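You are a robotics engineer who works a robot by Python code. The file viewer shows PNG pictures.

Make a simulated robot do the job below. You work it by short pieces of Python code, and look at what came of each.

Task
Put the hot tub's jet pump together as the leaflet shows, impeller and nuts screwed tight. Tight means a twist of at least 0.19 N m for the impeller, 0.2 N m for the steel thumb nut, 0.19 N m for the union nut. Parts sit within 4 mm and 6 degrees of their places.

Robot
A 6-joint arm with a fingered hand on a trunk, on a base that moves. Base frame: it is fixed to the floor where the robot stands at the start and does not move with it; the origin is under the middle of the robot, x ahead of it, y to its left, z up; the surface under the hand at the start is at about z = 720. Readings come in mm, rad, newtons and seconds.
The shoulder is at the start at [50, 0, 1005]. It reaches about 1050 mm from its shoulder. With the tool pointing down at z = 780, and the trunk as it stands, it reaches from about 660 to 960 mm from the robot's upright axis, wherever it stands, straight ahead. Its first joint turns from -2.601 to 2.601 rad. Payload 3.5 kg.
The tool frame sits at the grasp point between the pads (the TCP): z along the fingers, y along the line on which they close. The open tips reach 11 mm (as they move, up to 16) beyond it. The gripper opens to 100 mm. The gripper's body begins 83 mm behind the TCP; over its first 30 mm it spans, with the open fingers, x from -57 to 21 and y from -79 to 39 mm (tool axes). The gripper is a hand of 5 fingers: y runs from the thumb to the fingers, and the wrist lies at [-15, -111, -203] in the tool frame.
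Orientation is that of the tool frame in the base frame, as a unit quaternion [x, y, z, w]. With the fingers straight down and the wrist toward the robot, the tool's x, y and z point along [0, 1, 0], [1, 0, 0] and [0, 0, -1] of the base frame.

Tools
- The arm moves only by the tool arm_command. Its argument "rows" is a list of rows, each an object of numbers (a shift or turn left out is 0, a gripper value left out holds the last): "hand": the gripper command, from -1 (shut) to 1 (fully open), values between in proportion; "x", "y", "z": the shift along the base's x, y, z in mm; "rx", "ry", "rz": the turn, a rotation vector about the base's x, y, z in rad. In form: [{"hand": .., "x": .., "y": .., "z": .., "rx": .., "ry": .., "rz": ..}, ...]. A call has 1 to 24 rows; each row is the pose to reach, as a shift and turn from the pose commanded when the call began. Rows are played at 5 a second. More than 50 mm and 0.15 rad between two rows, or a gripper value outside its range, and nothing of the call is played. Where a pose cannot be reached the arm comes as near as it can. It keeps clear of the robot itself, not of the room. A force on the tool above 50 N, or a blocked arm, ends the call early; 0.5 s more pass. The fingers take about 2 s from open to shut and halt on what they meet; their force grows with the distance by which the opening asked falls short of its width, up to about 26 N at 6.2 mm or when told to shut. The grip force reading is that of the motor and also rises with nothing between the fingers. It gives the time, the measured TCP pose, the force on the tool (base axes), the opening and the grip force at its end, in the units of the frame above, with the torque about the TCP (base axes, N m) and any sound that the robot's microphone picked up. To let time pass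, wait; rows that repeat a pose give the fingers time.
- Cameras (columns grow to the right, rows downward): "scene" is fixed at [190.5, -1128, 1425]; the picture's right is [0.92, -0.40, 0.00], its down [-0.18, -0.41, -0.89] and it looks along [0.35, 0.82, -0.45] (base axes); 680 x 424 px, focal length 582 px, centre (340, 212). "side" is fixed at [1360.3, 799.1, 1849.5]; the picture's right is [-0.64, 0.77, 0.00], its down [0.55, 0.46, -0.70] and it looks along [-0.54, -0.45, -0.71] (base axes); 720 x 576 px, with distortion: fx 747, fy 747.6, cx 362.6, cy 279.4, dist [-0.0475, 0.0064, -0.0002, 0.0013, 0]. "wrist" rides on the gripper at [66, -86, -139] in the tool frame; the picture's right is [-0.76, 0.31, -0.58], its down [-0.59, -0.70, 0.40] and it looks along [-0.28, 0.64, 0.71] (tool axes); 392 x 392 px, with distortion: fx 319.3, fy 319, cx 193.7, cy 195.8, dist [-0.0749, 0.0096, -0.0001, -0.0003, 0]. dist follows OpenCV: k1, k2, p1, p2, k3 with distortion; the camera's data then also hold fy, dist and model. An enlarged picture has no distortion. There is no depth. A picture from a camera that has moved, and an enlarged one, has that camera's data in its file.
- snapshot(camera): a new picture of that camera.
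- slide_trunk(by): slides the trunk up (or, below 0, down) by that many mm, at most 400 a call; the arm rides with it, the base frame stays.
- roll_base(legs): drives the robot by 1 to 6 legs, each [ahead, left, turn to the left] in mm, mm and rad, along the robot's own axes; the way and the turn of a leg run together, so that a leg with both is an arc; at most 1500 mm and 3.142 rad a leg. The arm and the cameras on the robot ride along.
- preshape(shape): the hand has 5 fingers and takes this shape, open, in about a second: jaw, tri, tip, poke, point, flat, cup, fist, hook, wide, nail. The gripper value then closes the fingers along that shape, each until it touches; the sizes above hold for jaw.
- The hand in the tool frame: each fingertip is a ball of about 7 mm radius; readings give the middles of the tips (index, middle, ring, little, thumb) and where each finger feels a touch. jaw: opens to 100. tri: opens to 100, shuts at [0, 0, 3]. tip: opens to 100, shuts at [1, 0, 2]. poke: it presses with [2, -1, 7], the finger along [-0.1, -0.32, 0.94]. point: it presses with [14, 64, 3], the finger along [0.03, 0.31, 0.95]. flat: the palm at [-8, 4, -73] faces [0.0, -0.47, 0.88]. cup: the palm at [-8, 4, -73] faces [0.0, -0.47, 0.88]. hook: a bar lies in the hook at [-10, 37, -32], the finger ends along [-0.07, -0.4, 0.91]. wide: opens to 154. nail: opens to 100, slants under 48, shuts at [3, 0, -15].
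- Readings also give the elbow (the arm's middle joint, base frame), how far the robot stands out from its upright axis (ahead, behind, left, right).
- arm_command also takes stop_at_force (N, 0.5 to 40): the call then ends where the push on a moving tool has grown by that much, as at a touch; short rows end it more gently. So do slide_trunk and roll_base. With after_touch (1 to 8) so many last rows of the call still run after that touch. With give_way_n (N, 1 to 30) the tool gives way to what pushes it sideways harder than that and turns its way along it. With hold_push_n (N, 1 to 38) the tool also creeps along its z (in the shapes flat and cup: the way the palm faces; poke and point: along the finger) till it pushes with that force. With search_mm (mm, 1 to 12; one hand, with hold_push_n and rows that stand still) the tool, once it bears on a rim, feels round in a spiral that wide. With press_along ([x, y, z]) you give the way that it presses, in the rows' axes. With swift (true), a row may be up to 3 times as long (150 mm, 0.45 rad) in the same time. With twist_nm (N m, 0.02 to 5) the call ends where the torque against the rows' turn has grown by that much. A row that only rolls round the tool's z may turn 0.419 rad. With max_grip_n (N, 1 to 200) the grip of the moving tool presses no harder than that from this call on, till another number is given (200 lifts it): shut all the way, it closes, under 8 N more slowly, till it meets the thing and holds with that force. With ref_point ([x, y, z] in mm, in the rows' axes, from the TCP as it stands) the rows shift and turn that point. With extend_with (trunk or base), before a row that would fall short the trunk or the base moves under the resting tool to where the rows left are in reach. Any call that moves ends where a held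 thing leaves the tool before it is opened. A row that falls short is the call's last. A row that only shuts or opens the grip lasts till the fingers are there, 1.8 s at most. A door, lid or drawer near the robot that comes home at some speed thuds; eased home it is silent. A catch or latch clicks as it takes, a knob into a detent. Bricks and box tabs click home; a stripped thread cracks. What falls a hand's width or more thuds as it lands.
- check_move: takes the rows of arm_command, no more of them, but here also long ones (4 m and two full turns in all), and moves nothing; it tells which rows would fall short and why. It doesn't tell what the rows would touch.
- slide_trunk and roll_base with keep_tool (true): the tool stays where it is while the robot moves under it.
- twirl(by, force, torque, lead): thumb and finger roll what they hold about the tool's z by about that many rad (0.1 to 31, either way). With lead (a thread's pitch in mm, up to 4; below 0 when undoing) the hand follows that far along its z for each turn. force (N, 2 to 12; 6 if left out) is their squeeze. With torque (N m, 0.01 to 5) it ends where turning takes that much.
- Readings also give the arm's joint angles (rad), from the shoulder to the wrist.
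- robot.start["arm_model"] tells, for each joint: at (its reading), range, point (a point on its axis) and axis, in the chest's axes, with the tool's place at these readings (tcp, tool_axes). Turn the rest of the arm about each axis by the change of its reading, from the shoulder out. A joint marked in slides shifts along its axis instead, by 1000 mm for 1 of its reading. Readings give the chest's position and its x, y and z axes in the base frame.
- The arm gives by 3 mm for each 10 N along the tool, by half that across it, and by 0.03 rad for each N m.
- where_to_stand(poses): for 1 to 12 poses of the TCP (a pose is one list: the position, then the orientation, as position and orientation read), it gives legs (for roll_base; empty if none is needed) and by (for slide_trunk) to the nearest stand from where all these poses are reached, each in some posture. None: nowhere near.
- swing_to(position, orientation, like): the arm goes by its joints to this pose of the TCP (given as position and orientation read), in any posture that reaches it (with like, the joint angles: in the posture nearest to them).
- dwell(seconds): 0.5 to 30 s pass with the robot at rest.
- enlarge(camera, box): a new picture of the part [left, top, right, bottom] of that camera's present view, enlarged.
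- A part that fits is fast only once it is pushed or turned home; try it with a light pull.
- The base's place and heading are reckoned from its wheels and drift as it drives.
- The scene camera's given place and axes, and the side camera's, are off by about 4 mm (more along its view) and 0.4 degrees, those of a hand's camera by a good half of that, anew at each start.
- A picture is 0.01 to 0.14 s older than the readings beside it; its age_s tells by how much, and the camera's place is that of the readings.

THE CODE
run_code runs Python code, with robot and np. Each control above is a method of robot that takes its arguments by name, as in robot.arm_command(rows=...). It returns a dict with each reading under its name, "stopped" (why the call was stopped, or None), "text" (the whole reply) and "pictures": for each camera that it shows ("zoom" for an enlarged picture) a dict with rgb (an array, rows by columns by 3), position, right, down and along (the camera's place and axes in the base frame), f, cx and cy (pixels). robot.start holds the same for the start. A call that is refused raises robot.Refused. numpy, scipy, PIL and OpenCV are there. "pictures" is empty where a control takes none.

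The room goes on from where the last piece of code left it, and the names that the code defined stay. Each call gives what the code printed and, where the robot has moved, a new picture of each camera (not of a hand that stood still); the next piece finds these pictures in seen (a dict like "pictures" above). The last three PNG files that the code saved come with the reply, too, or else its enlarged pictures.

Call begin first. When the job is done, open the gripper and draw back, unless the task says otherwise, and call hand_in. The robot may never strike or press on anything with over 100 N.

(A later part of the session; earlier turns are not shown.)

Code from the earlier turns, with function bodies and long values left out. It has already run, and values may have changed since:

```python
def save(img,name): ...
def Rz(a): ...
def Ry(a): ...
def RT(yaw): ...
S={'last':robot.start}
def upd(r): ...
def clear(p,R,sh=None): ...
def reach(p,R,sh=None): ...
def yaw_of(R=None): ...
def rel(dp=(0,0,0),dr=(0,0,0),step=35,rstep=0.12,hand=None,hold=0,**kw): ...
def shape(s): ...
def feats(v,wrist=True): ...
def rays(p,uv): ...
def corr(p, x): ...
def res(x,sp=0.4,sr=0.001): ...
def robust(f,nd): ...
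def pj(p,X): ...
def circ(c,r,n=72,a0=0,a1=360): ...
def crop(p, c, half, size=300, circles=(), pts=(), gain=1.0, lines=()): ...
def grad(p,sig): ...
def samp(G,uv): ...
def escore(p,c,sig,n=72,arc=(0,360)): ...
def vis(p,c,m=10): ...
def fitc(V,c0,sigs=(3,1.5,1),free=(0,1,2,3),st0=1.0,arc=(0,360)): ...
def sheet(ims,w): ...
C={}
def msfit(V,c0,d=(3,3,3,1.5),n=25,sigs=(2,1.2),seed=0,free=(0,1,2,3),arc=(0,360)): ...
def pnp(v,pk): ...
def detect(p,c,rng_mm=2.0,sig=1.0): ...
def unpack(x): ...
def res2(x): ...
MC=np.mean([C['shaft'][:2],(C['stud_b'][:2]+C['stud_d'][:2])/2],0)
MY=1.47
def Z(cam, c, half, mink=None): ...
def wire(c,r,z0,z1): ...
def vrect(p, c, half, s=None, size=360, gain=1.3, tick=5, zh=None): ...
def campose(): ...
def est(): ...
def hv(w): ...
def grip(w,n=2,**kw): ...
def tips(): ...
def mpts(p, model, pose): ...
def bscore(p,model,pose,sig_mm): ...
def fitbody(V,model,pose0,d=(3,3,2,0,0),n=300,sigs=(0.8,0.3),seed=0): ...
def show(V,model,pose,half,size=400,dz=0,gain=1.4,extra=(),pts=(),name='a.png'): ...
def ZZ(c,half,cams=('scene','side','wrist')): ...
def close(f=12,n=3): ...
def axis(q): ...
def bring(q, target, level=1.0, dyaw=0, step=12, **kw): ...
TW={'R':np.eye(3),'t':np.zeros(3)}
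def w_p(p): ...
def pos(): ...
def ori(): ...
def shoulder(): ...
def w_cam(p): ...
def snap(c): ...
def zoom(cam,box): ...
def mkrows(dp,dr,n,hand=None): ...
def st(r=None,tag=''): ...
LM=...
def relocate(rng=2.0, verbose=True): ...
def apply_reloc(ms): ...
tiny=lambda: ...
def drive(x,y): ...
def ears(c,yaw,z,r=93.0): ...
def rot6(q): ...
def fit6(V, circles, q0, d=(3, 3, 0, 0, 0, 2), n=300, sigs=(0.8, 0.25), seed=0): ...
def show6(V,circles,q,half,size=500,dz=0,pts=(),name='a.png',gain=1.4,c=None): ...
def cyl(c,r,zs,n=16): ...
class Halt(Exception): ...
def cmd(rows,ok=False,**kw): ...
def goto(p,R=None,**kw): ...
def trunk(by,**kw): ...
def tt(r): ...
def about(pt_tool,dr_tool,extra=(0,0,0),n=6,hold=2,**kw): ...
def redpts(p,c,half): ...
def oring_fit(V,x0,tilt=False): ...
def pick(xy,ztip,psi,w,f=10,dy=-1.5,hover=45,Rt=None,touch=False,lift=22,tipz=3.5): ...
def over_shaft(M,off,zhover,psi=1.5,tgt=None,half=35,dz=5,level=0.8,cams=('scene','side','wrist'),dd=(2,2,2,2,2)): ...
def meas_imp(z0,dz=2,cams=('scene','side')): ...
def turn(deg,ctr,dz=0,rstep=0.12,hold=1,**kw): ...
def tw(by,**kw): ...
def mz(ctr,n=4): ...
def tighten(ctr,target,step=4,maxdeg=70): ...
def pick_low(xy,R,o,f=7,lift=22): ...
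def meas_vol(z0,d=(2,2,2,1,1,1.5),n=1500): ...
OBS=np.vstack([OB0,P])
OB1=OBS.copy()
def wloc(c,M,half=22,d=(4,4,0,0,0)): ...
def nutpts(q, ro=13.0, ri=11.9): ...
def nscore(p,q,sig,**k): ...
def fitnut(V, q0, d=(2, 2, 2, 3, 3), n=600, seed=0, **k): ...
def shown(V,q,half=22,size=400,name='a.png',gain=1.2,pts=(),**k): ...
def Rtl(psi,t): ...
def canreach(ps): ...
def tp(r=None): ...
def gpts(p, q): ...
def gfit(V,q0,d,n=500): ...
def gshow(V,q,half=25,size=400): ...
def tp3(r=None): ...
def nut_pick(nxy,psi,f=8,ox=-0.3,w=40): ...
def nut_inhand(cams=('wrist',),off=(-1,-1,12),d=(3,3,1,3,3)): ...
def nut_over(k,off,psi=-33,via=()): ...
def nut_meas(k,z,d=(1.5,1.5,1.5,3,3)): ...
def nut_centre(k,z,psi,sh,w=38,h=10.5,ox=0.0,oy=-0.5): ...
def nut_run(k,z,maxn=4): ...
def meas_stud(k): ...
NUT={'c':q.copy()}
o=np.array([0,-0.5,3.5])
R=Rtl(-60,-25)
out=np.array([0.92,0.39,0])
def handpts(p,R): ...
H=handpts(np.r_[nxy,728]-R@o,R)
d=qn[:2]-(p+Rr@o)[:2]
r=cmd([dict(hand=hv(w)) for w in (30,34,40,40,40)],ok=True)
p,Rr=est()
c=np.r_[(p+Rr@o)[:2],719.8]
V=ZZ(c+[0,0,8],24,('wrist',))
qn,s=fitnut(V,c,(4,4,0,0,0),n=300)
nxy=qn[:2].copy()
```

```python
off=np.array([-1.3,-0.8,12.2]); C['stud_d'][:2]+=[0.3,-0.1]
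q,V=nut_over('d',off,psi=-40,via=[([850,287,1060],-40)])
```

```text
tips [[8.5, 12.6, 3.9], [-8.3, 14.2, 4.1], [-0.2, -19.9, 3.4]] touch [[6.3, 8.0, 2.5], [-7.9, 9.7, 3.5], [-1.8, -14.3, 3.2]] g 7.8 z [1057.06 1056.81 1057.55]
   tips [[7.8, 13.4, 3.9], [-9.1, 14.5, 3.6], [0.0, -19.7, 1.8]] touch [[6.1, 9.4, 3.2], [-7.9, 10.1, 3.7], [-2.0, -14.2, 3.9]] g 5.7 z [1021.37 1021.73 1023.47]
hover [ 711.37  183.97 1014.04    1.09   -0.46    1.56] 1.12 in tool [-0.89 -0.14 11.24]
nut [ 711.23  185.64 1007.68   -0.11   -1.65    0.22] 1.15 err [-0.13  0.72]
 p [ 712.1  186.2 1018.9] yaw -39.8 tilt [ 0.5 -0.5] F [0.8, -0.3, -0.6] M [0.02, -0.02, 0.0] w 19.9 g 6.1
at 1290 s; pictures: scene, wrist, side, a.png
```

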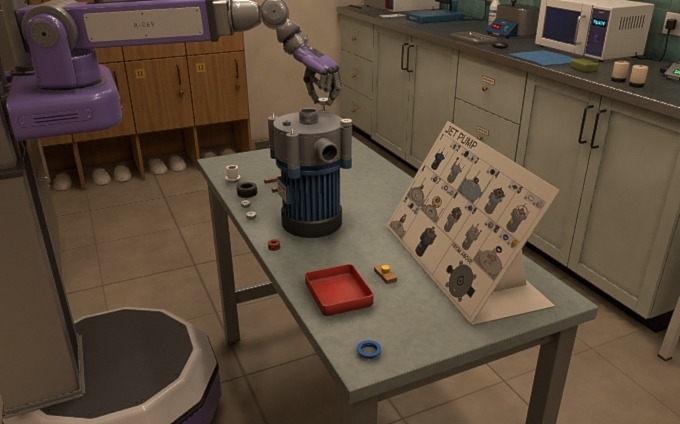

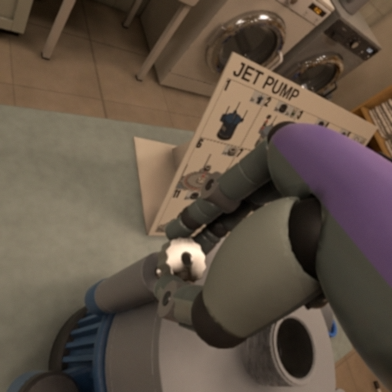

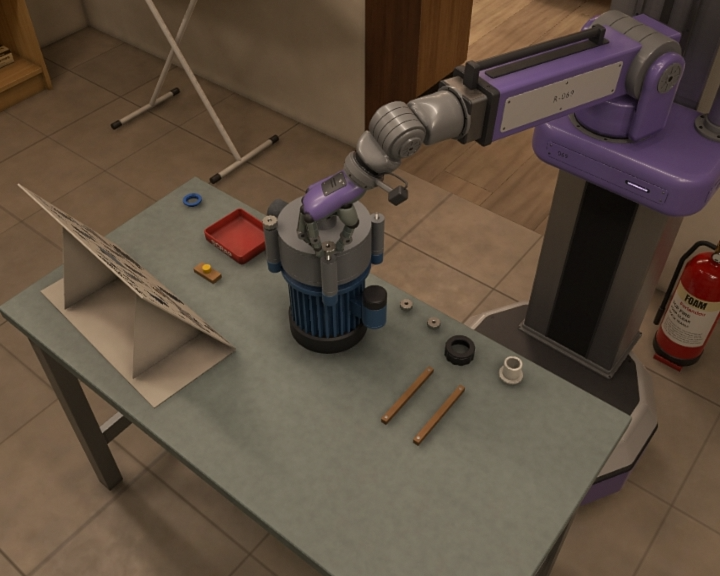

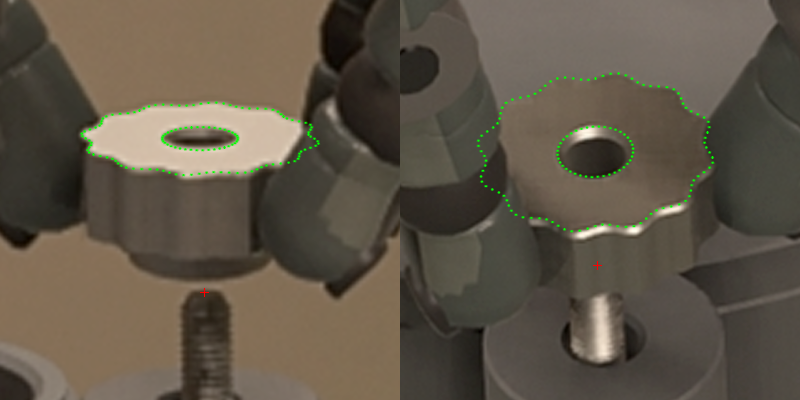

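```python
def nut_on(k,q,deg=-60):
    tgt=C['stud_'+k][:2]; d=(tgt-q[:2])*0.8
    rel([d[0],d[1],-2],step=2,hold=1)
    r=rel([0,0,-6],step=0.7,stop_at_force=3,hold=1); st()
    q,V=nut_meas(k,1000,(1.5,1.5,3.5,3,3)); assert q[2]<1001.5 and np.linalg.norm(q[:2]-tgt)<1.2
    r=cmd([dict()]*9,hold_push_n=2.5); st()
    q,V=nut_meas(k,996,(1.0,1.0,2.5,3,3)); assert q[2]<996.5
    F=TW['R']@np.array(r['mean force'] if 'mean force' in r else r['ft_force']); rel(np.r_[np.clip(F[:2]*0.25,-1,1),0])
    v=Z('wrist',q[:3]+[0,0,6],22); qw,s=fitnut([v],q,(3,3,0,0,0),n=200); ctr=qw[:2]; print('ctr',ctr,s)
    r=turn(deg,ctr,hold=2,hold_push_n=2.5,twist_nm=0.12); st(); tp3()
    cmd([dict(hand=hv(w)) for w in (28,34,40,40)],ok=True)
    return q
q=nut_on('d',q)
qt,qw=nut_centre('d',995.2,-40,'tip'); shown(ZZ(qt[:3]+[0,0,6],24,('scene','side')),qt)
```

```text
p [ 710.3  184.7 1010.6] yaw -39.7 tilt [ 0.5 -0.5] F [-0.6, 0.1, -1.0] M [-0.03, 0.02, -0.01] w 19.3 g 6.1 
nut [710.89 184.12 999.4   -0.95  -1.4    1.52] 1.15 err [-0.46 -0.8 ]
 p [ 710.3  184.7 1010.6] yaw -39.7 tilt [ 0.5 -0.5] F [-0.6, 0.1, -1.0] M [-0.03, 0.02, -0.01] w 19.3 g 6.1 
 p [ 712.   185.4 1006.9] yaw -39.7 tilt [ 0.6 -0.5] F [0.38, 0.66, 0.59] M [-0.01, -0.03, -0.01] w 17.2 g 7.5 
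nut [711.22 184.37 995.25  -0.39  -0.54   1.57] 1.11 err [-0.13 -0.55]
 p [ 712.   185.4 1006.9] yaw -39.7 tilt [ 0.6 -0.5] F [0.38, 0.66, 0.59] M [-0.01, -0.03, -0.01] w 17.2 g 7.5 
ctr [712.19 184.44] 1.3049292806602963
 p [ 710.3  184.6 1007.1] yaw -100.2 tilt [ 0.1 -1. ] F [1.27, -2.73, 2.37] M [0.0, 0.02, 0.03] w 17.4 g 7.7 
   tips [[8.1, 12.6, 2.7], [-9.8, 16.1, 4.3], [-1.2, -19.6, 2.9]] touch [[5.9, 8.5, 3.6], [-7.6, 10.5, 4.7], [-2.2, -14.2, 3.7]] g 7.7 z [1004.48 1002.82 1003.66]
true [711.6  184.96 994.79   0.     0.    -0.39] 1.03 wrist off [-1.45  1.21] 1.26
left [ 0.4  -0.98 -0.39]
at 1312 s; pictures: scene, wrist, side, a.png
```

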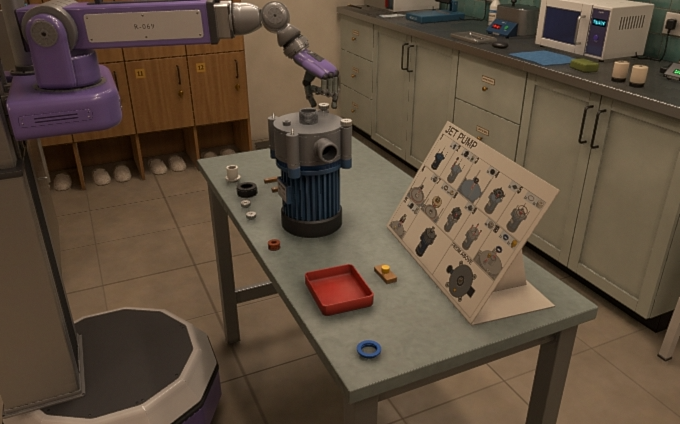

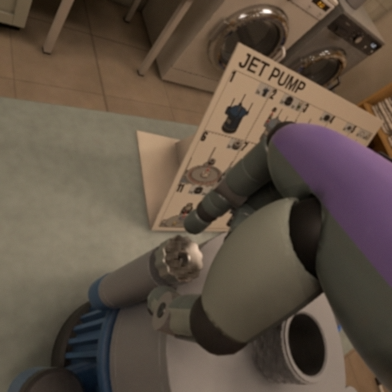

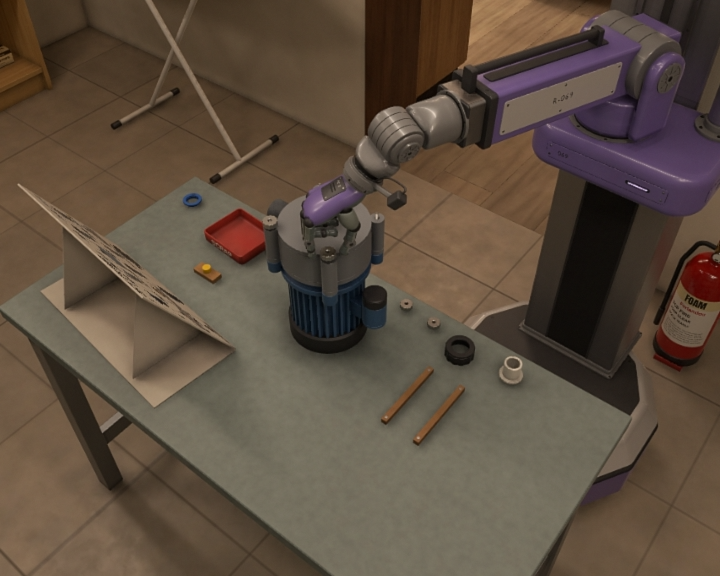

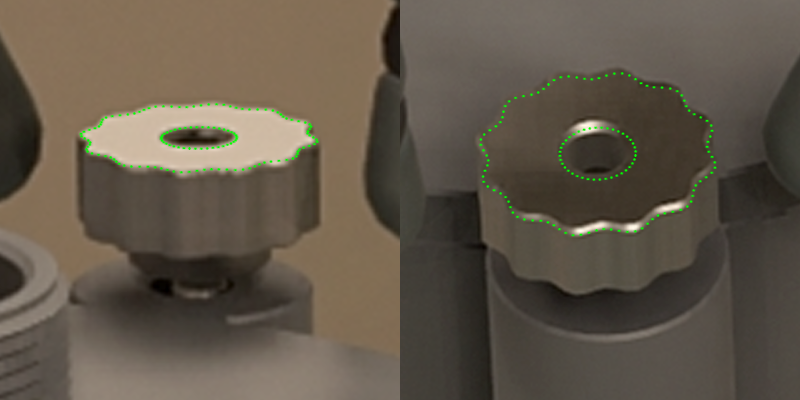

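```python
def nut_run(k,z,bys=(12.6,6.3)):
    for by in bys:
        r=tw(by,force=6,lead=1.0); t=r['text']; print(t[t.find('stops so far'):].replace('\n',' | '))
        q,V=nut_meas(k,max(z-by/6.3,992.2),(0.5,0.5,1.2,2,2)); z=q[2]
        if z<992.35 or r['stopped']: break
    return q,V
q,V=nut_run('d',995)
```

```text
p [ 710.5  186.6 1007.3] yaw -39.9 tilt [-0.2 -0.1] F [0.4, 0.1, 0.07] M [-0.01, -0.01, 0.02] w 32.8 g 0.0 fingers rolled: 12.601| strokes: 19
stops so far: 1, the hardest at 55 N | fingers rolled: 12.601 | strokes: 19
nut [711.32 184.48 992.76  -0.3   -0.77 -13.18] 1.15 err [-0.03 -0.44]
 p [ 710.5  186.6 1007.3] yaw -39.9 tilt [-0.2 -0.1] F [0.4, 0.1, 0.07] M [-0.01, -0.01, 0.02] w 32.8 g 0.0 fingers rolled: 12.601| strokes: 19
 p [ 709.6  185.5 1005.4] yaw -39.9 tilt [-0.2 -0.1] F [0.01, -0.3, 0.09] M [-0.02, -0.01, 0.01] w 34.6 g 0.1 fingers rolled: 5.882| strokes: 10| stopped: it turns too hard, or the strokes slip, at about 0.13 N m
stops so far: 1, the hardest at 55 N | fingers rolled: 5.882 | strokes: 10 | stopped: it turns too hard, or the strokes slip, at about 0.13 N m
nut [711.3  184.46 992.17  -0.39  -0.86 -10.31] 1.17 err [-0.05 -0.45]
 p [ 709.6  185.5 1005.4] yaw -39.9 tilt [-0.2 -0.1] F [0.01, -0.3, 0.09] M [-0.02, -0.01, 0.01] w 34.6 g 0.1 fingers rolled: 5.882| strokes: 10| stopped: it turns too hard, or the strokes slip, at about 0.13 N m
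at 1376 s; pictures: scene, wrist, side, a.png
```

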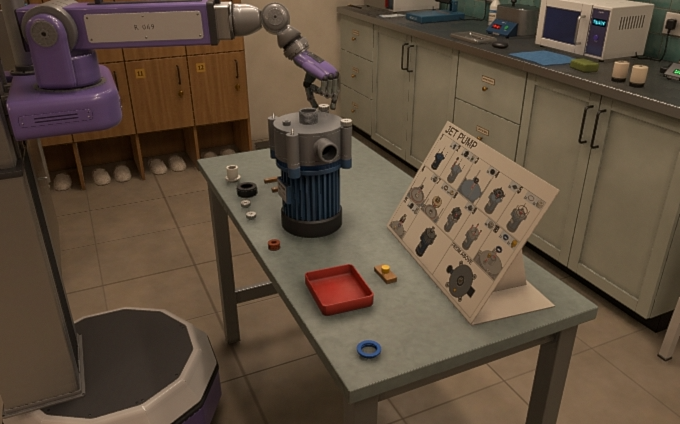

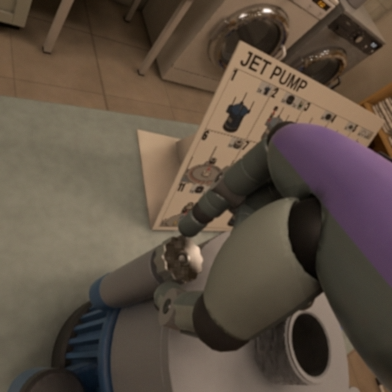

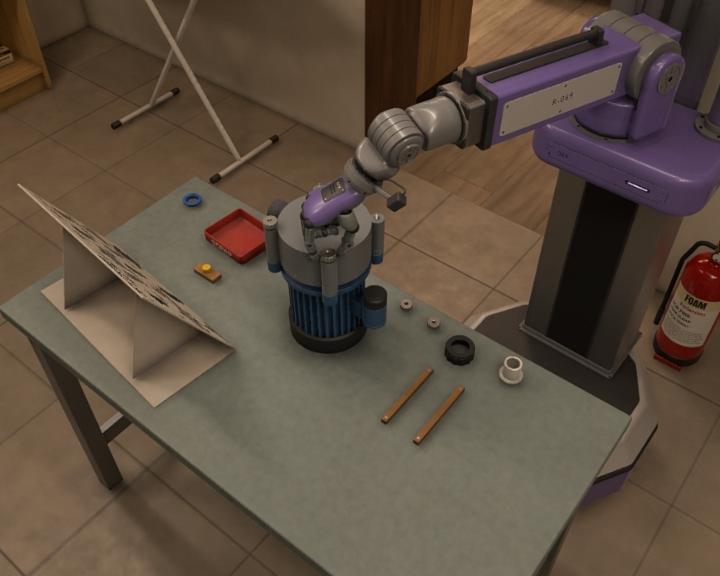

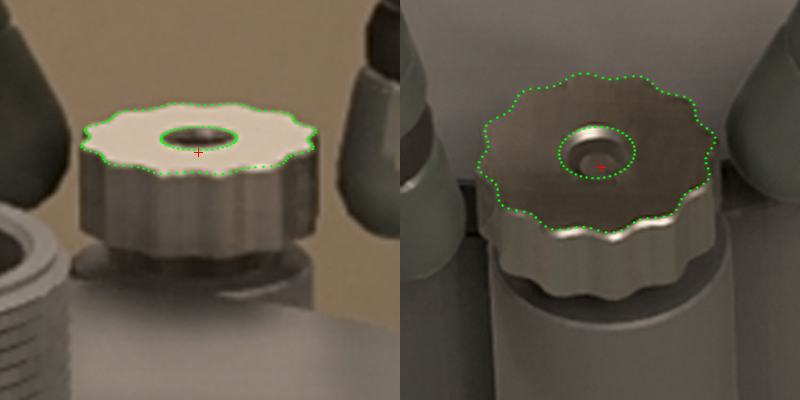

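```python
def nut_tight(k,psi,target=0.27,maxdeg=56):
    grip(42,max_grip_n=200)
    qt,qw=nut_centre(k,992.2,psi,'tri',w=42,h=9.0,ox=0,oy=-1.0)
    r=cmd([dict(hand=-1)]*9,max_grip_n=24); tp3(); ctr=qw[:2].copy(); m0,F=mz(ctr); print('start',round(m0,3),F)
    if np.linalg.norm(F[:2])>2.5: rel(np.r_[np.clip(F[:2]*0.2,-1.5,1.5),0])
    m=tighten(ctr,target,step=4,maxdeg=maxdeg); tp3()
    cmd([dict(hand=hv(w)) for w in (24,32,42,42)],ok=True); rel([0,0,45],step=7)
    q,V=nut_meas(k,992.2,(0.7,0.7,1.0,2,2)); print('turned (mod 30)',round((qt[5]-q[5])%30,1),'torque',round(m,3)); NUT[k]=q.copy(); return m
m=nut_tight('d',-36)
```

```text
true [711.56 185.16 991.9    0.     0.   -11.27] 1.03 wrist off [-1.25  0.48] 1.36
left [ 1.02  0.98 -0.26] 
   tips [[7.9, 15.1, 3.9], [-9.7, 14.1, 2.9], [-0.8, -18.1, 1.5]] touch [[6.2, 11.4, 3.9], [-8.2, 10.0, 3.3], [0.1, -12.7, 2.2]] g 24.2 z [1000.29 1001.24 1002.58]
start 0.038 [-1.64  0.67  0.1 ]
[(4, 0.113), (8, 0.175), (12, 0.168), (16, 0.194), (20, 0.212), (24, 0.175), (28, 0.214), (32, 0.135), (36, 0.138), (40, 0.063), (44, -0.031), (48, -0.066), (52, 0.01), (56, 0.113)] F [ 5.9 -1.9 -0.2] w 10.9 g 23.8
 p [ 709.6  183.3 1004.8] yaw -91.7 tilt [0.2 0.1] F [6.06, -1.52, 0.3] M [0.02, -0.02, 0.13] w 10.9 g 23.8 
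   tips [[9.5, 11.0, 3.1], [-4.9, 14.8, 4.4], [-1.0, -18.6, 3.0]] touch [[6.8, 7.5, 3.3], [-5.2, 11.1, 4.3], [-2.1, -14.4, 3.7]] g 23.8 z [1001.25  999.88 1001.33]
nut [711.59 185.5  991.84   0.04  -1.19  -7.22] 1.03 err [0.24 0.58]
 p [ 707.4  184.  1049.7] yaw -91.9 tilt [0.1 0.1] F [-0.7, -1.3, 0.0] M [0.02, 0.02, 0.03] w 42.2 g 0.1 
turned (mod 30) 25.9 torque 0.113
at 1420 s; pictures: scene, wrist, side, a.png
```

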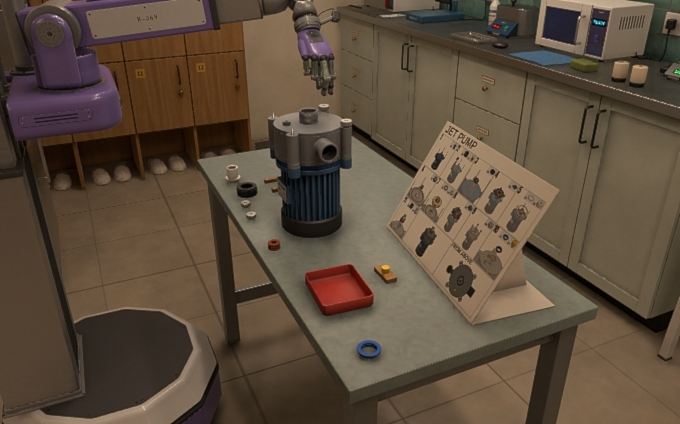

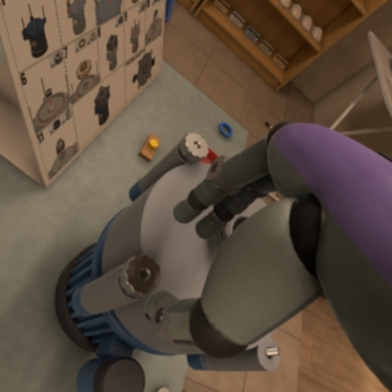

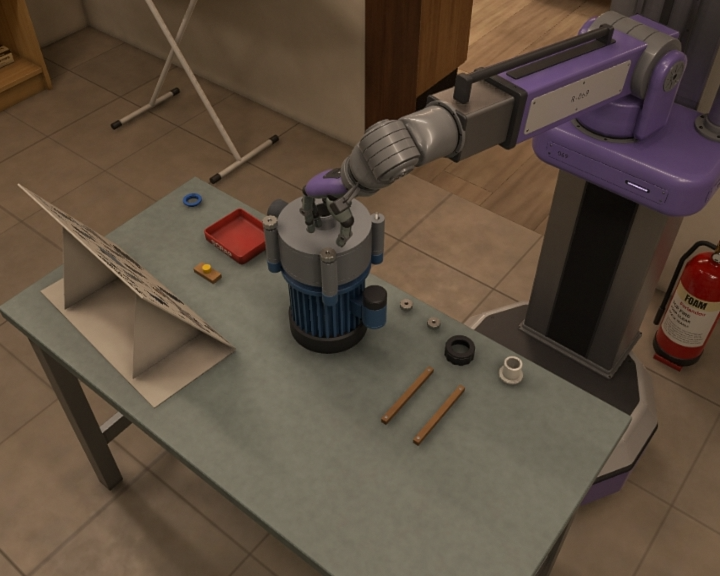

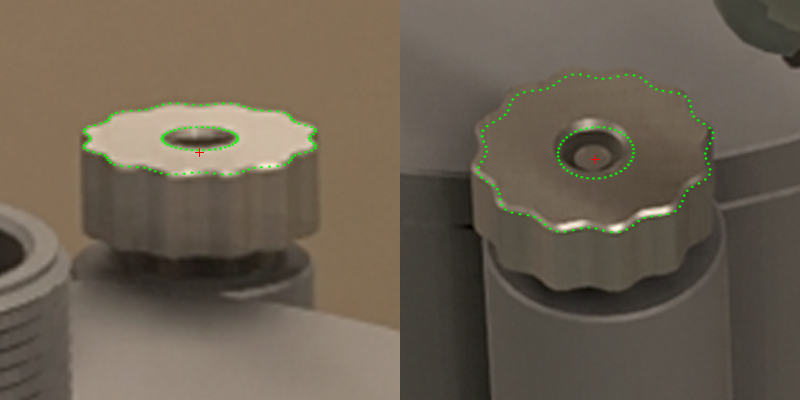

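```python
_upd=upd; SND=[]
def upd(r):
    r=_upd(r)
    for l in r['text'].split('\n'):
        if any(w in l.lower() for w in ('sound','heard','crack','click','thud')): SND.append((r['time'],l)); print('SOUND',l)
    return r
def tighten2(ctr,target,step=5,maxdeg=50):
    done=0; log=[]; best=0
    while done<maxdeg:
        r=turn(-step,ctr,rstep=0.05,hold=1); done+=step; m,F=mz(ctr,2); log.append((done,round(m,3)))
        if m>=target:
            m,F=mz(ctr,4); log.append(('check',round(m,3)))
            if m>=target-0.015: best=max(best,m); break
        if done>=15 and m<best-0.08: print('slipping'); break
        best=max(best,m)
    print(log,'F',F.round(1),'w',S['last']['gripper_width'],'g',S['last']['grip_force']); return best
def nut_tight(k,psi0,target=0.27,maxdeg=50):
    grip(42,max_grip_n=200); tgt=C['stud_'+k][:2]; p,_=est()
    if p[2]<1035: rel([0,0,1040-p[2]],step=10)
    goto(np.r_[tgt,1040],psi0,hold=1); v=Z('wrist',[*tgt,998],22); q0,s=fitnut([v],[*tgt,992.1],(3,3,0,0,0),n=400)
    psi=psi0+((q0[5]+15-psi0+15)%30-15); print('nut yaw',round(q0[5],1),round(s,2),'psi',round(psi,1))
    qt,qw=nut_centre(k,992.2,psi,'tri',w=42,h=9.0,ox=0,oy=-1.0)
    r=cmd([dict(hand=-1)]*9,max_grip_n=200); tp3(); ctr=qw[:2].copy(); m0,F=mz(ctr,3); print('start',round(m0,3),F)
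    if np.linalg.norm(F[:2])>2.5: rel(np.r_[np.clip(F[:2]*0.2,-1.5,1.5),0])
    m=tighten2(ctr,target,maxdeg=maxdeg); tp3()
    cmd([dict(hand=hv(w)) for w in (24,32,42,42)],ok=True); rel([0,0,36],step=7,hold=1)
    V=ZZ([*tgt,998],22); qv,s=fitnut(V[2:],qw,(3,3,0,0,0),n=400); q,s=fitnut(V[:2],[*tgt,992.1],(0.7,0.7,1.0,0,0)); shown(V[2:],qv)
    print('nut',q,'turned (mod 30)',round((qw[5]-qv[5])%30,1),'torque',round(m,3)); NUT[k]=qv.copy(); return m
m=nut_tight('d',-45)
```

```text
nut yaw -7.9 1.32 psi -52.9
true [711.16 184.26 992.18   0.     0.    -6.95] 1.1 wrist off [-0.17 -0.12] 1.08
left [ 0.3  -0.3   0.13] 
   tips [[7.8, 12.6, 3.0], [-9.6, 12.5, 4.4], [-0.2, -20.2, 3.4]] touch [[7.6, 9.4, 3.1], [-6.1, 8.0, 4.6], [-0.3, -14.9, 2.8]] g 18.5 z [1001.44  999.98 1001.08]
start 0.003 [-0.65 -0.61  0.47]
slipping
[(5, 0.016), (10, 0.119), (15, 0.224), (20, -0.026)] F [-15.5  -4.5   0.1] w 10.1 g 25.2
   tips [[7.6, 12.7, 3.4], [-7.0, 3.9, 0.3], [-2.7, -18.7, 2.7]] touch [[8.7, 10.7, 3.5], [-3.2, 1.8, 3.7], [0.1, -13.1, 2.7]] g 25.2 z [ 999.9  1003.09 1000.72]
nut [711.7  189.32 991.9    0.     0.   -30.33] turned (mod 30) 22.7 torque 0.224
at 1443 s; pictures: scene, wrist, side, a.png
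```

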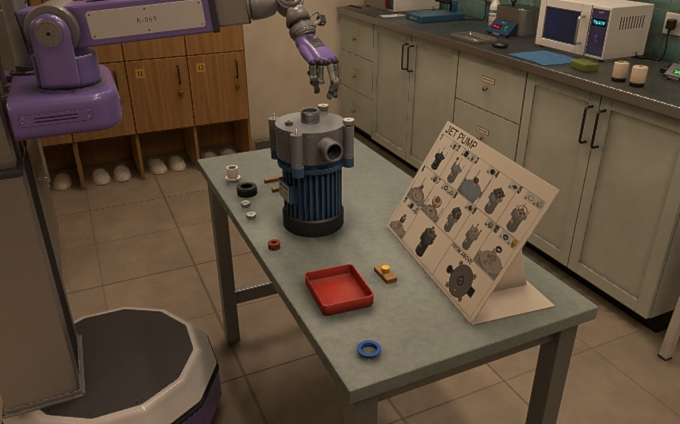

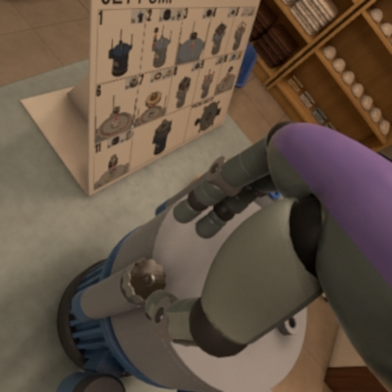

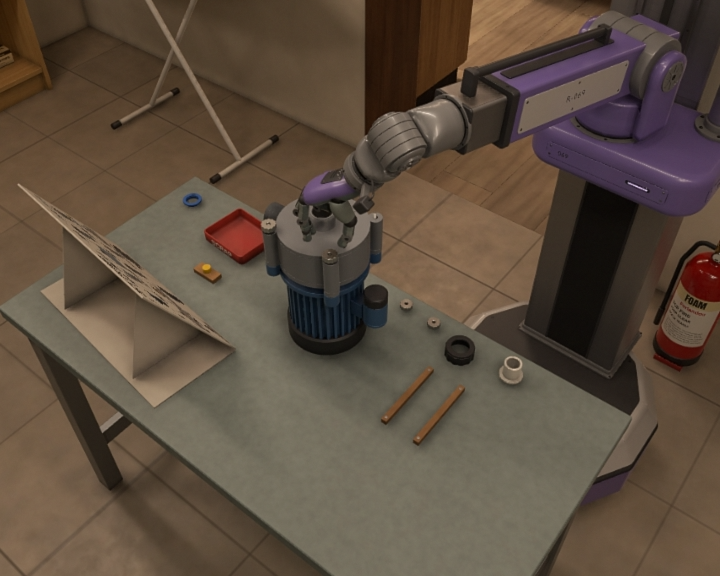

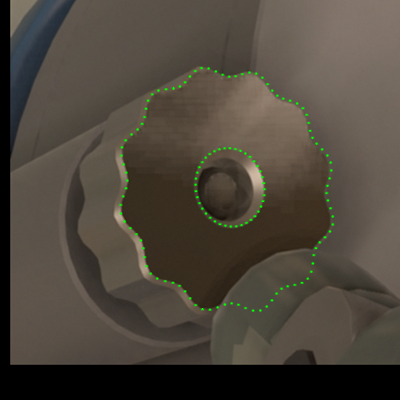

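```python
goto([760,260,1090],-60)
def meas_top():
    out={}
    for k in 'cd':
        c=np.r_[C['stud_'+k][:2],992.1]; V=ZZ(c+[0,0,6],30,('scene','side')); q,s=fitnut(V,c,(8,8,0.5,0,0),n=2500); q,s=fitnut(V,q,(0.7,0.7,0.7,0,0)); out[k]=(q,V); print(k,q,round(s,2))
    return out
T=meas_top()
q,V,s=meas_vol(924,d=(8,8,1,0.5,0.5,5),n=3000)
save(np.vstack([shown(T[k][1],T[k][0],name=None) for k in 'cd']),'b.png')
```

```text
c [722.1   57.64 992.26   0.     0.   -18.34] 1.31
d [711.36 188.42 992.06   0.     0.    -0.87] 1.07
volute [ 650.14  118.4   923.92    0.16    0.09 -175.36] 0.89
at 1445 s; pictures: scene, wrist, side, b.png
```

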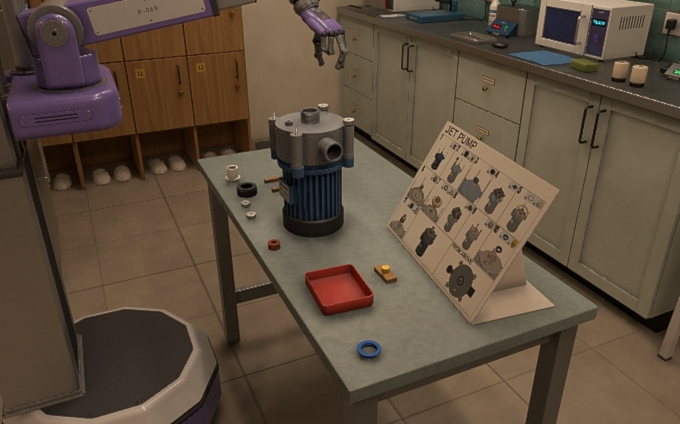

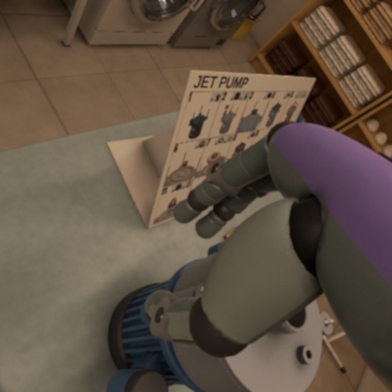

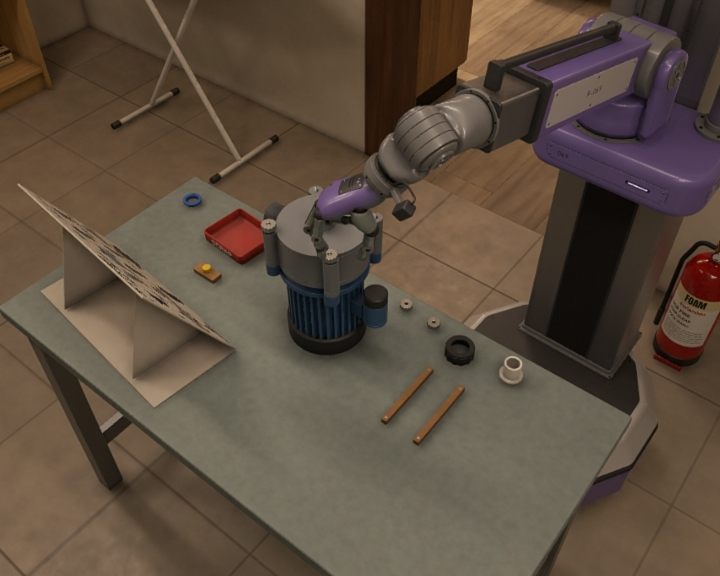

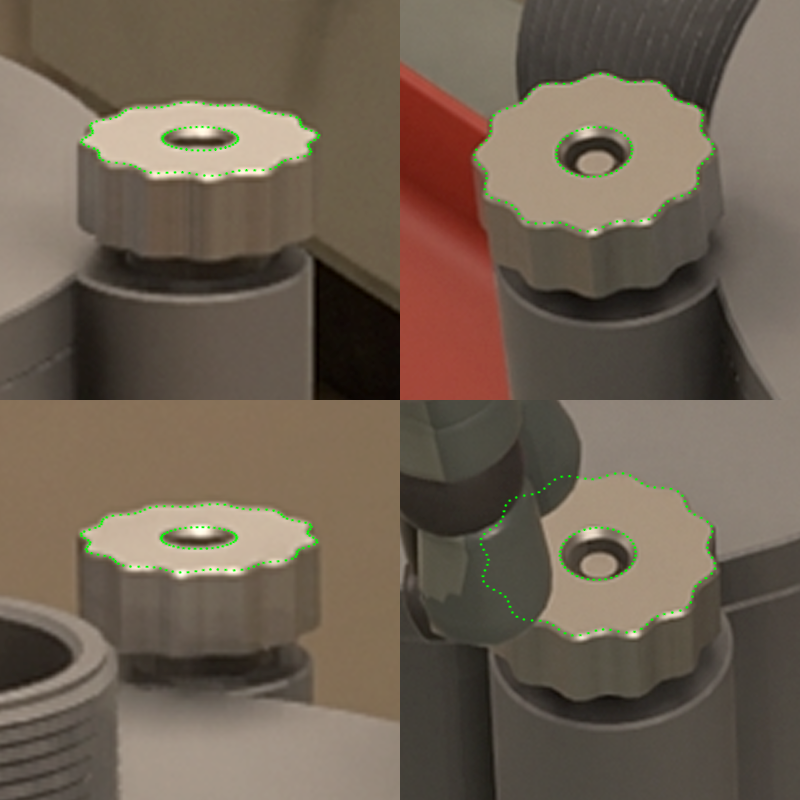

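```python
MC0=np.array(MC[:2]).copy(); MY0=1.47
def set_pump(c,d):
    global MC,MY,OBS
    e=np.array(d[:2])-np.array(c[:2]); MY=np.degrees(np.arctan2(-e[0],e[1])); mid=(np.array(c[:2])+np.array(d[:2]))/2
    MC=mid-65.76*np.array([np.cos(np.radians(MY)),np.sin(np.radians(MY))])
    for k,a in zip('dabc',(45,135,225,315)): C['stud_'+k]=np.r_[MC+93*np.array([np.cos(np.radians(MY+a)),np.sin(np.radians(MY+a))]),1003.3,2.0]
    OBS=OB1.copy(); i=np.linalg.norm(OB1[:,:2]-MC0,axis=1)<150; OBS[i,:2]=(OB1[i,:2]-MC0)@Rz(MY-MY0)[:2,:2].T+MC
    print(MC,MY,{k:C['stud_'+k][:2].round(2) for k in 'abcd'})
goto([800,330,1090],-40)
T=meas_top(); set_pump(T['c'][0],T['d'][0])
def show_studs(ks):
    ims=[]
    for k in ks:
        c=C['stud_'+k]; V=ZZ(c[:3]-[0,0,4],14,('scene','side')); ims.append(np.vstack([crop(v,c[:3]-[0,0,4],12,360,circles=[(0,0,0,0),(*c[:3],2.0),(c[0],c[1],c[2]-6,3.0)],gain=1.3) for v in V]))
    save(np.hstack(ims),'b.png')
show_studs('ab')
V=ZZ([*MC,860],170,('scene','side')); save(np.hstack([crop(v,[*MC,870],170,600,gain=1.4) for v in V]),'a.png')
```

```text
c [722.08  57.6  992.25   0.     0.    10.7 ] 1.29
d [711.32 188.36 991.55   0.     0.    -1.52] 0.66
[651.16 117.58] 4.705811391940029 {'a': array([580.23, 177.73]), 'b': array([591.02,  46.65]), 'c': array([722.1 ,  57.44]), 'd': array([711.31, 188.52])}
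at 1446 s; pictures: scene, wrist, side, b.png, a.png
```

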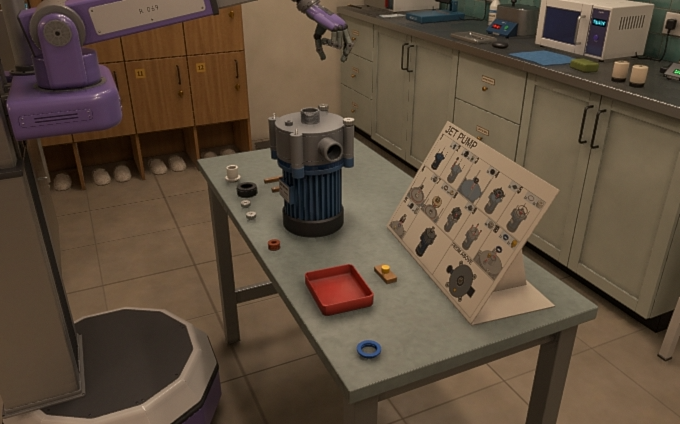

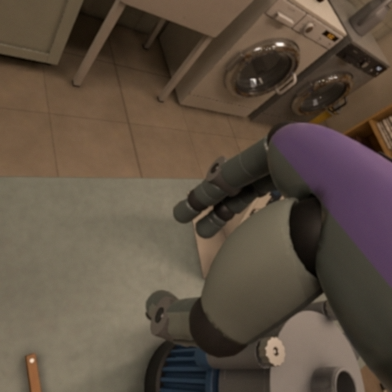

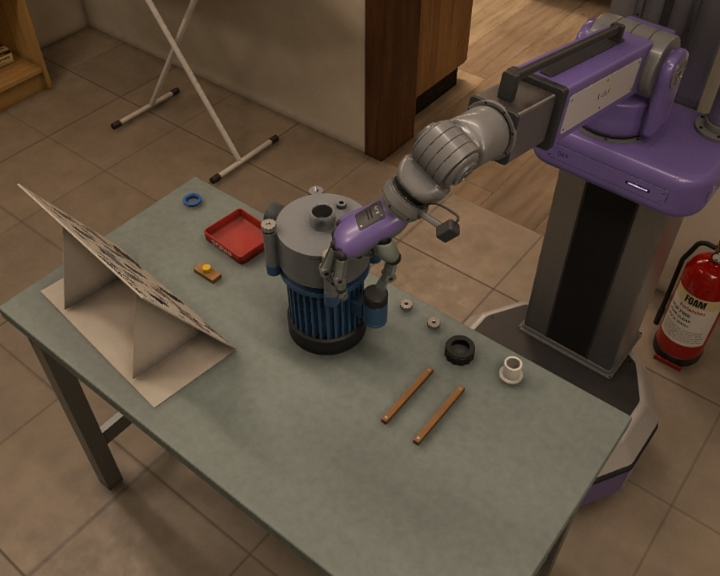

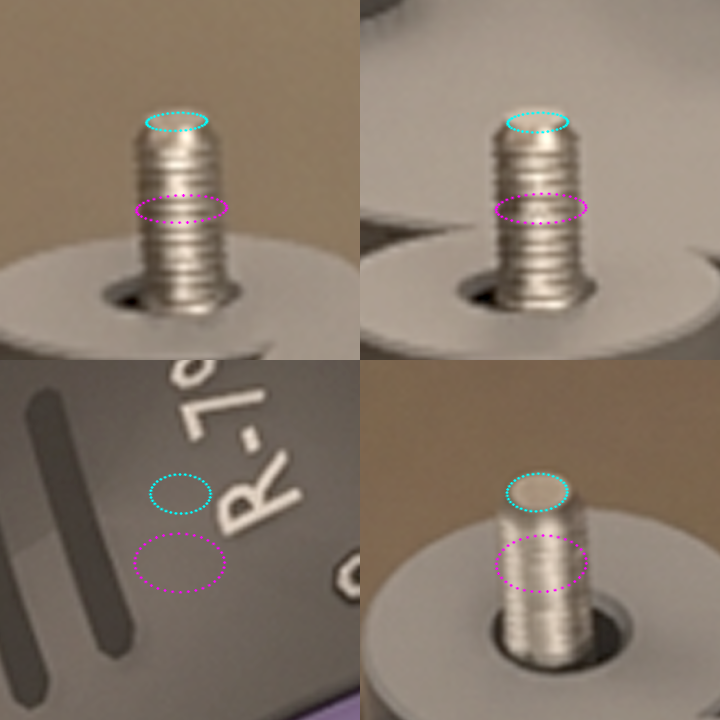

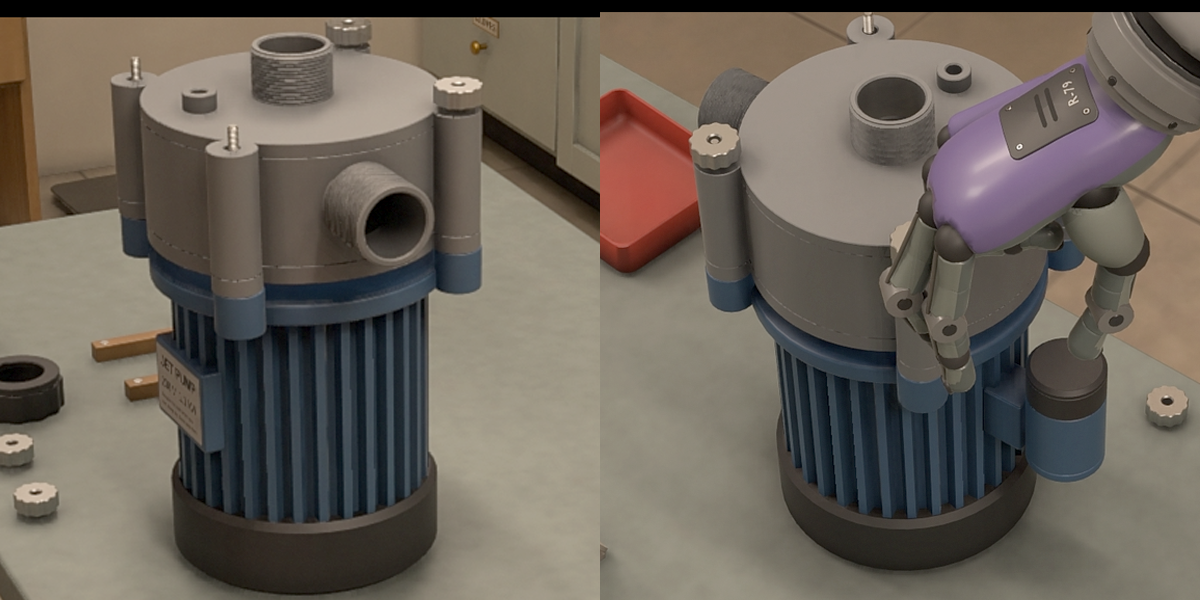

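```python
def nut_intool(z,n=300):
    v=Z('wrist',[*est()[0][:2],z+6],24); p,R=campose(); q,s=fitnut([v],[p[0],p[1],z],(3,3,0,0,0),n=n); return R.T@(q[:3]-p),q,s,v
def nut_grasp(k,psi0,f=22,ox=-0.4,oy=-1.5):
    grip(42,max_grip_n=200); tgt=C['stud_'+k][:2]; p,_=est()
    if p[2]<1035: rel([0,0,1040-p[2]],step=10)
    goto(np.r_[tgt,max(1040,min(p[2],1070))],psi0,hold=1)
    if S['last']['shape']!='tri': shape('tri'); grip(42)
    goto(np.r_[tgt,1040],psi0,hold=1)
    v=Z('wrist',[*tgt,998],22); q0,s=fitnut([v],[*tgt,992.1],(3,3,0,0,0),n=400)
    psi=psi0+((q0[5]+15-psi0+15)%30-15); print('nut yaw',round(q0[5],1),round(s,2),'psi',round(psi,1))
    R=RT(psi); o=np.array([ox,oy,3.5]); g=np.r_[q0[:2],1001.0]
    goto(g+[0,0,12]-R@o,R,step=8,hold=1); p,Rr=est(); r=rel(g-(p+Rr@o),step=1.5,hold=1,stop_at_force=3)
    for i in range(4):
        t,qw,s,v=nut_intool(992.1); e=t[:2]-[ox,oy]; print('in tool',t,round(s,2))
        if abs(e[0])<0.5 and abs(e[1])<0.9: break
        rel(R@np.r_[e*0.8,0],hold=1)
    r=cmd([dict(hand=-1)]*9,max_grip_n=f); tp3(); m0,F=mz(qw[:2],3); print('start',round(m0,3),'F tool',R.T@F)
    return qw,m0
def stroke(ctr,tq,deg=32,fl=8):
    r=turn(-deg,ctr,rstep=0.04,hold=0,twist_nm=tq,stop_at_force=fl); print(r['stopped']); m,F=mz(ctr,3); p,R=est(); print('torque',round(m,3),'F tool',R.T@F,'yaw',round(yaw_of(R),1)); tp3(); return m
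def nut_let(k,qw):
    tgt=C['stud_'+k][:2]
    cmd([dict(hand=hv(w)) for w in (42,42,42)],ok=True); rel([0,0,36],step=7,hold=1)
    V=ZZ([*tgt,998],22); qv,s=fitnut(V[2:],qw,(3,3,0,0,0),n=400); q,s=fitnut(V[:2],[*tgt,992.1],(0.7,0.7,1.0,0,0)); shown(V[2:],qv)
    print('nut',q,'moved',q[:2]-tgt,'turned (mod 30)',round((qw[5]-qv[5]+5)%30-5,1)); NUT[k]=qv.copy()
qw,m0=nut_grasp('d',-40)
m=stroke(qw[:2],0.25); nut_let('d',qw)
```

```text
nut yaw -0.7 1.39 psi -45.7
in tool [ 0.99 -1.68 12.75] 1.26
in tool [-1.02 -1.7  12.97] 1.31
in tool [ 0.09 -1.84 12.5 ] 1.24
   tips [[9.3, 13.3, 4.2], [-8.9, 12.5, 3.8], [-1.4, -18.2, 2.6]] touch [[6.5, 10.6, 3.4], [-6.5, 10.2, 2.2], [-0.2, -13.9, 3.4]] g 21.7 z [1001.02 1001.43 1002.76]
start 0.066 F tool [ 0.66 -2.31  0.33]
None
torque 0.276 F tool [-3.5  -3.03  0.04] yaw -77.3
   tips [[6.8, 13.4, 4.2], [-9.9, 12.7, 3.2], [-1.9, -18.6, 3.3]] touch [[5.5, 9.6, 4.2], [-8.3, 8.2, 3.1], [0.2, -14.9, 2.5]] g 22.2 z [1001.8  1002.82 1002.73]
nut [711.28 188.4  992.15   0.     0.   -16.07] moved [-0.03 -0.12] turned (mod 30) 14.5
at 1468 s; pictures: scene, wrist, side, a.png
```

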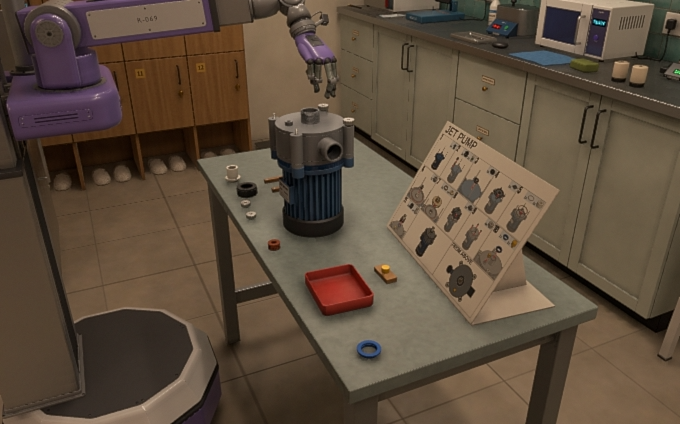

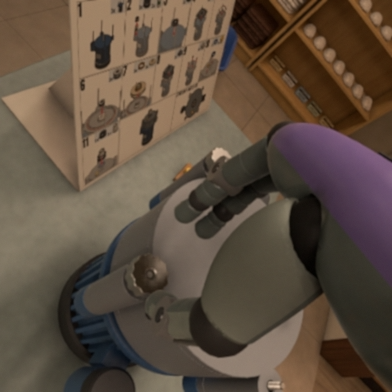

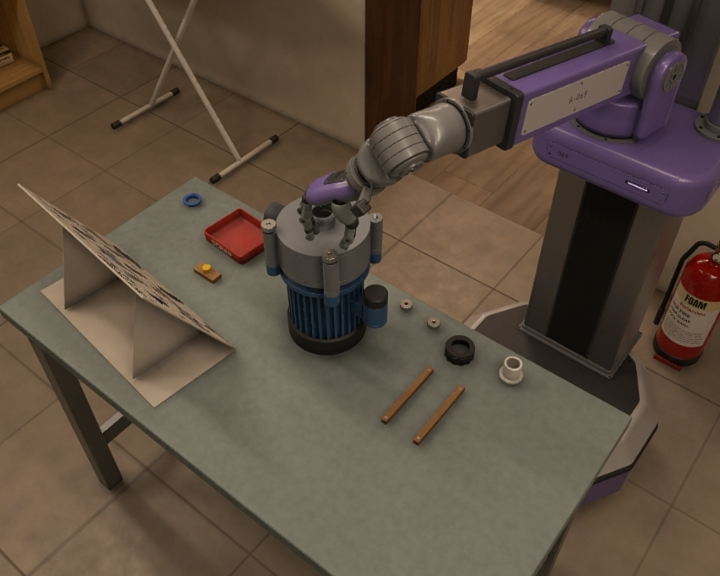

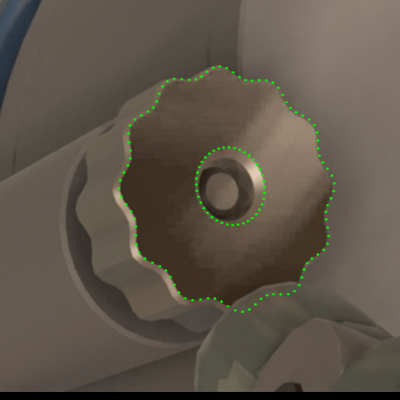

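```python
goto([711,188,1100],-60); goto([690,330,1110],-45)
drive(-60,330)
Mi=[('c',17.8,0),('c',20.6,0)]
V=ZZ([*MC,1015],34,('scene','side')); qi,s=fitbody(V,[('c',17.8,0)],[650.5,117.7,1019.5],(2,2,2,0,0)); print('inlet',qi,s)
b0=np.r_[MC+55*np.array([np.cos(np.radians(MY+180)),np.sin(np.radians(MY+180))]),1001]
Vb=ZZ(b0,16,('scene','side')); qb,s=fitbody(Vb,[('c',4.3,0),('c',8.6,0)],b0,(2,2,1.5,0,0)); print('boss',qb,s)
save(np.vstack([show(V,[('c',17.8,0)],qi,30,dz=-5,name=None),show(Vb,[('c',4.3,0),('c',8.6,0)],qb,15,dz=-3,name=None)]),'a.png'); print({k:v for k,v in LM.items()})
```

```text
Traceback (most recent call last):
  File "code149", line 1, in <module>
    goto([711,188,1100],-60); goto([690,330,1110],-45)
                              ~~~~^^^^^^^^^^^^^^^^^^^^
  File "code61", line 12, in goto
    r=_goto(p,R,**kw)
  File "code23", line 15, in goto
    assert t.startswith('every row'),t[:500]
           ~~~~~~~~~~~~^^^^^^^^^^^^^
AssertionError: would fall short: row 9, 10, 11, 12 (row 9: joint 3 at its end (1 is at the shoulder); short by 13.0 mm and 0.017 rad; the last pose is in reach with the trunk moved by -50.0 mm; with extend_with the robot looks for a place from which the rows are in reach)
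fingertips at the last pose, as now bent (base frame): [[715.0, 301.0, 1106.0], [703.0, 290.0, 1106.0], [660.0, 311.0, 1151.0], [655.0, 304.0, 1158.0], [670.0, 336.0, 1107.0]]
at 1469 s; pictures: scene, wrist, side
```

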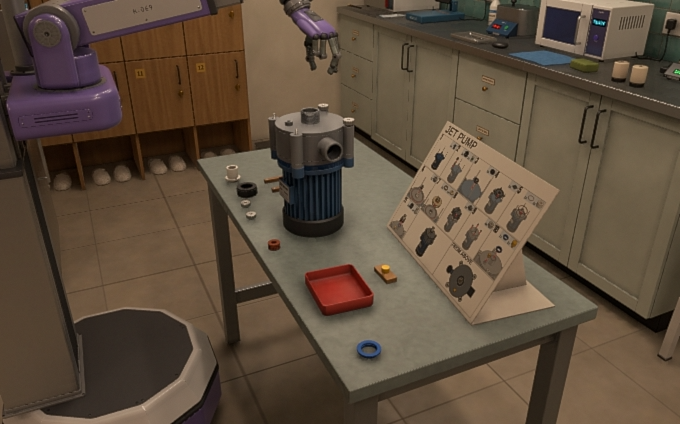

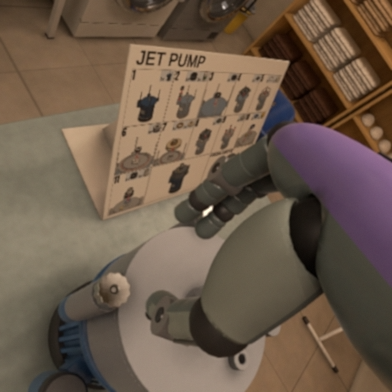

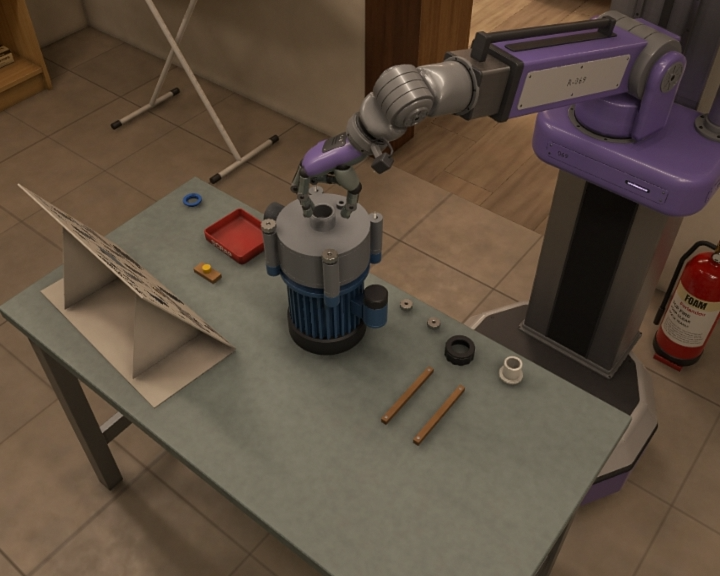

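```python
goto([740,330,1100],-45)
drive(-60,330)
V=ZZ([*MC,1015],34,('scene','side')); qi,s=fitbody(V,[('c',17.8,0)],[650.5,117.7,1019.5],(2,2,2,0,0)); print('inlet',qi,s)
b0=np.r_[MC+55*np.array([np.cos(np.radians(MY+180)),np.sin(np.radians(MY+180))]),1001]
Vb=ZZ(b0,16,('scene','side')); qb,s=fitbody(Vb,[('c',4.3,0),('c',8.6,0)],b0,(2,2,1.5,0,0)); print('boss',qb,s)
save(np.vstack([show(V,[('c',17.8,0)],qi,30,dz=-5,name=None),show(Vb,[('c',4.3,0),('c',8.6,0)],qb,15,dz=-3,name=None)]),'a.png'); print({k:v for k,v in LM.items()})
```

```text
p [ 589.3  262.9 1099.7] yaw -44.8 tilt [-0.3  0.1] F [1.0, -0.6, 0.1] M [0.02, 0.0, 0.0] w 41.7 g 0.0 
[-58.1, 329.8, -0.017]
inlet [ 650.61  118.55 1018.85    0.      0.  ] 1.4661013270714145
boss [ 595.57  113.9  1000.73    0.      0.  ] 1.1016972762234911
{'stud_a': array([ 579.67,  181.59, 1003.01,    2.  ]), 'stud_b': array([ 582.98,   50.13, 1003.48,    2.01]), 'stud_c': array([ 714.4 ,   53.54, 1003.3 ,    2.  ]), 'stud_d': array([ 711.05,  185.02, 1003.38,    2.01]), 'plug': array([ 706.84, -175.81,  743.31,    8.71]), 'n1': array([512.64, 209.32, 732.82,   3.56]), 'n2': array([517.55, 281.51, 732.81,   3.62]), 'n3': array([767.97, 168.11, 732.84,   3.49]), 'n4': array([944.53, 266.41, 732.61,   3.39]), 'tail_i': array([529.04, 467.84, 762.5 ,  12.31])}
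at 1473 s; pictures: scene, wrist, side, a.png
```

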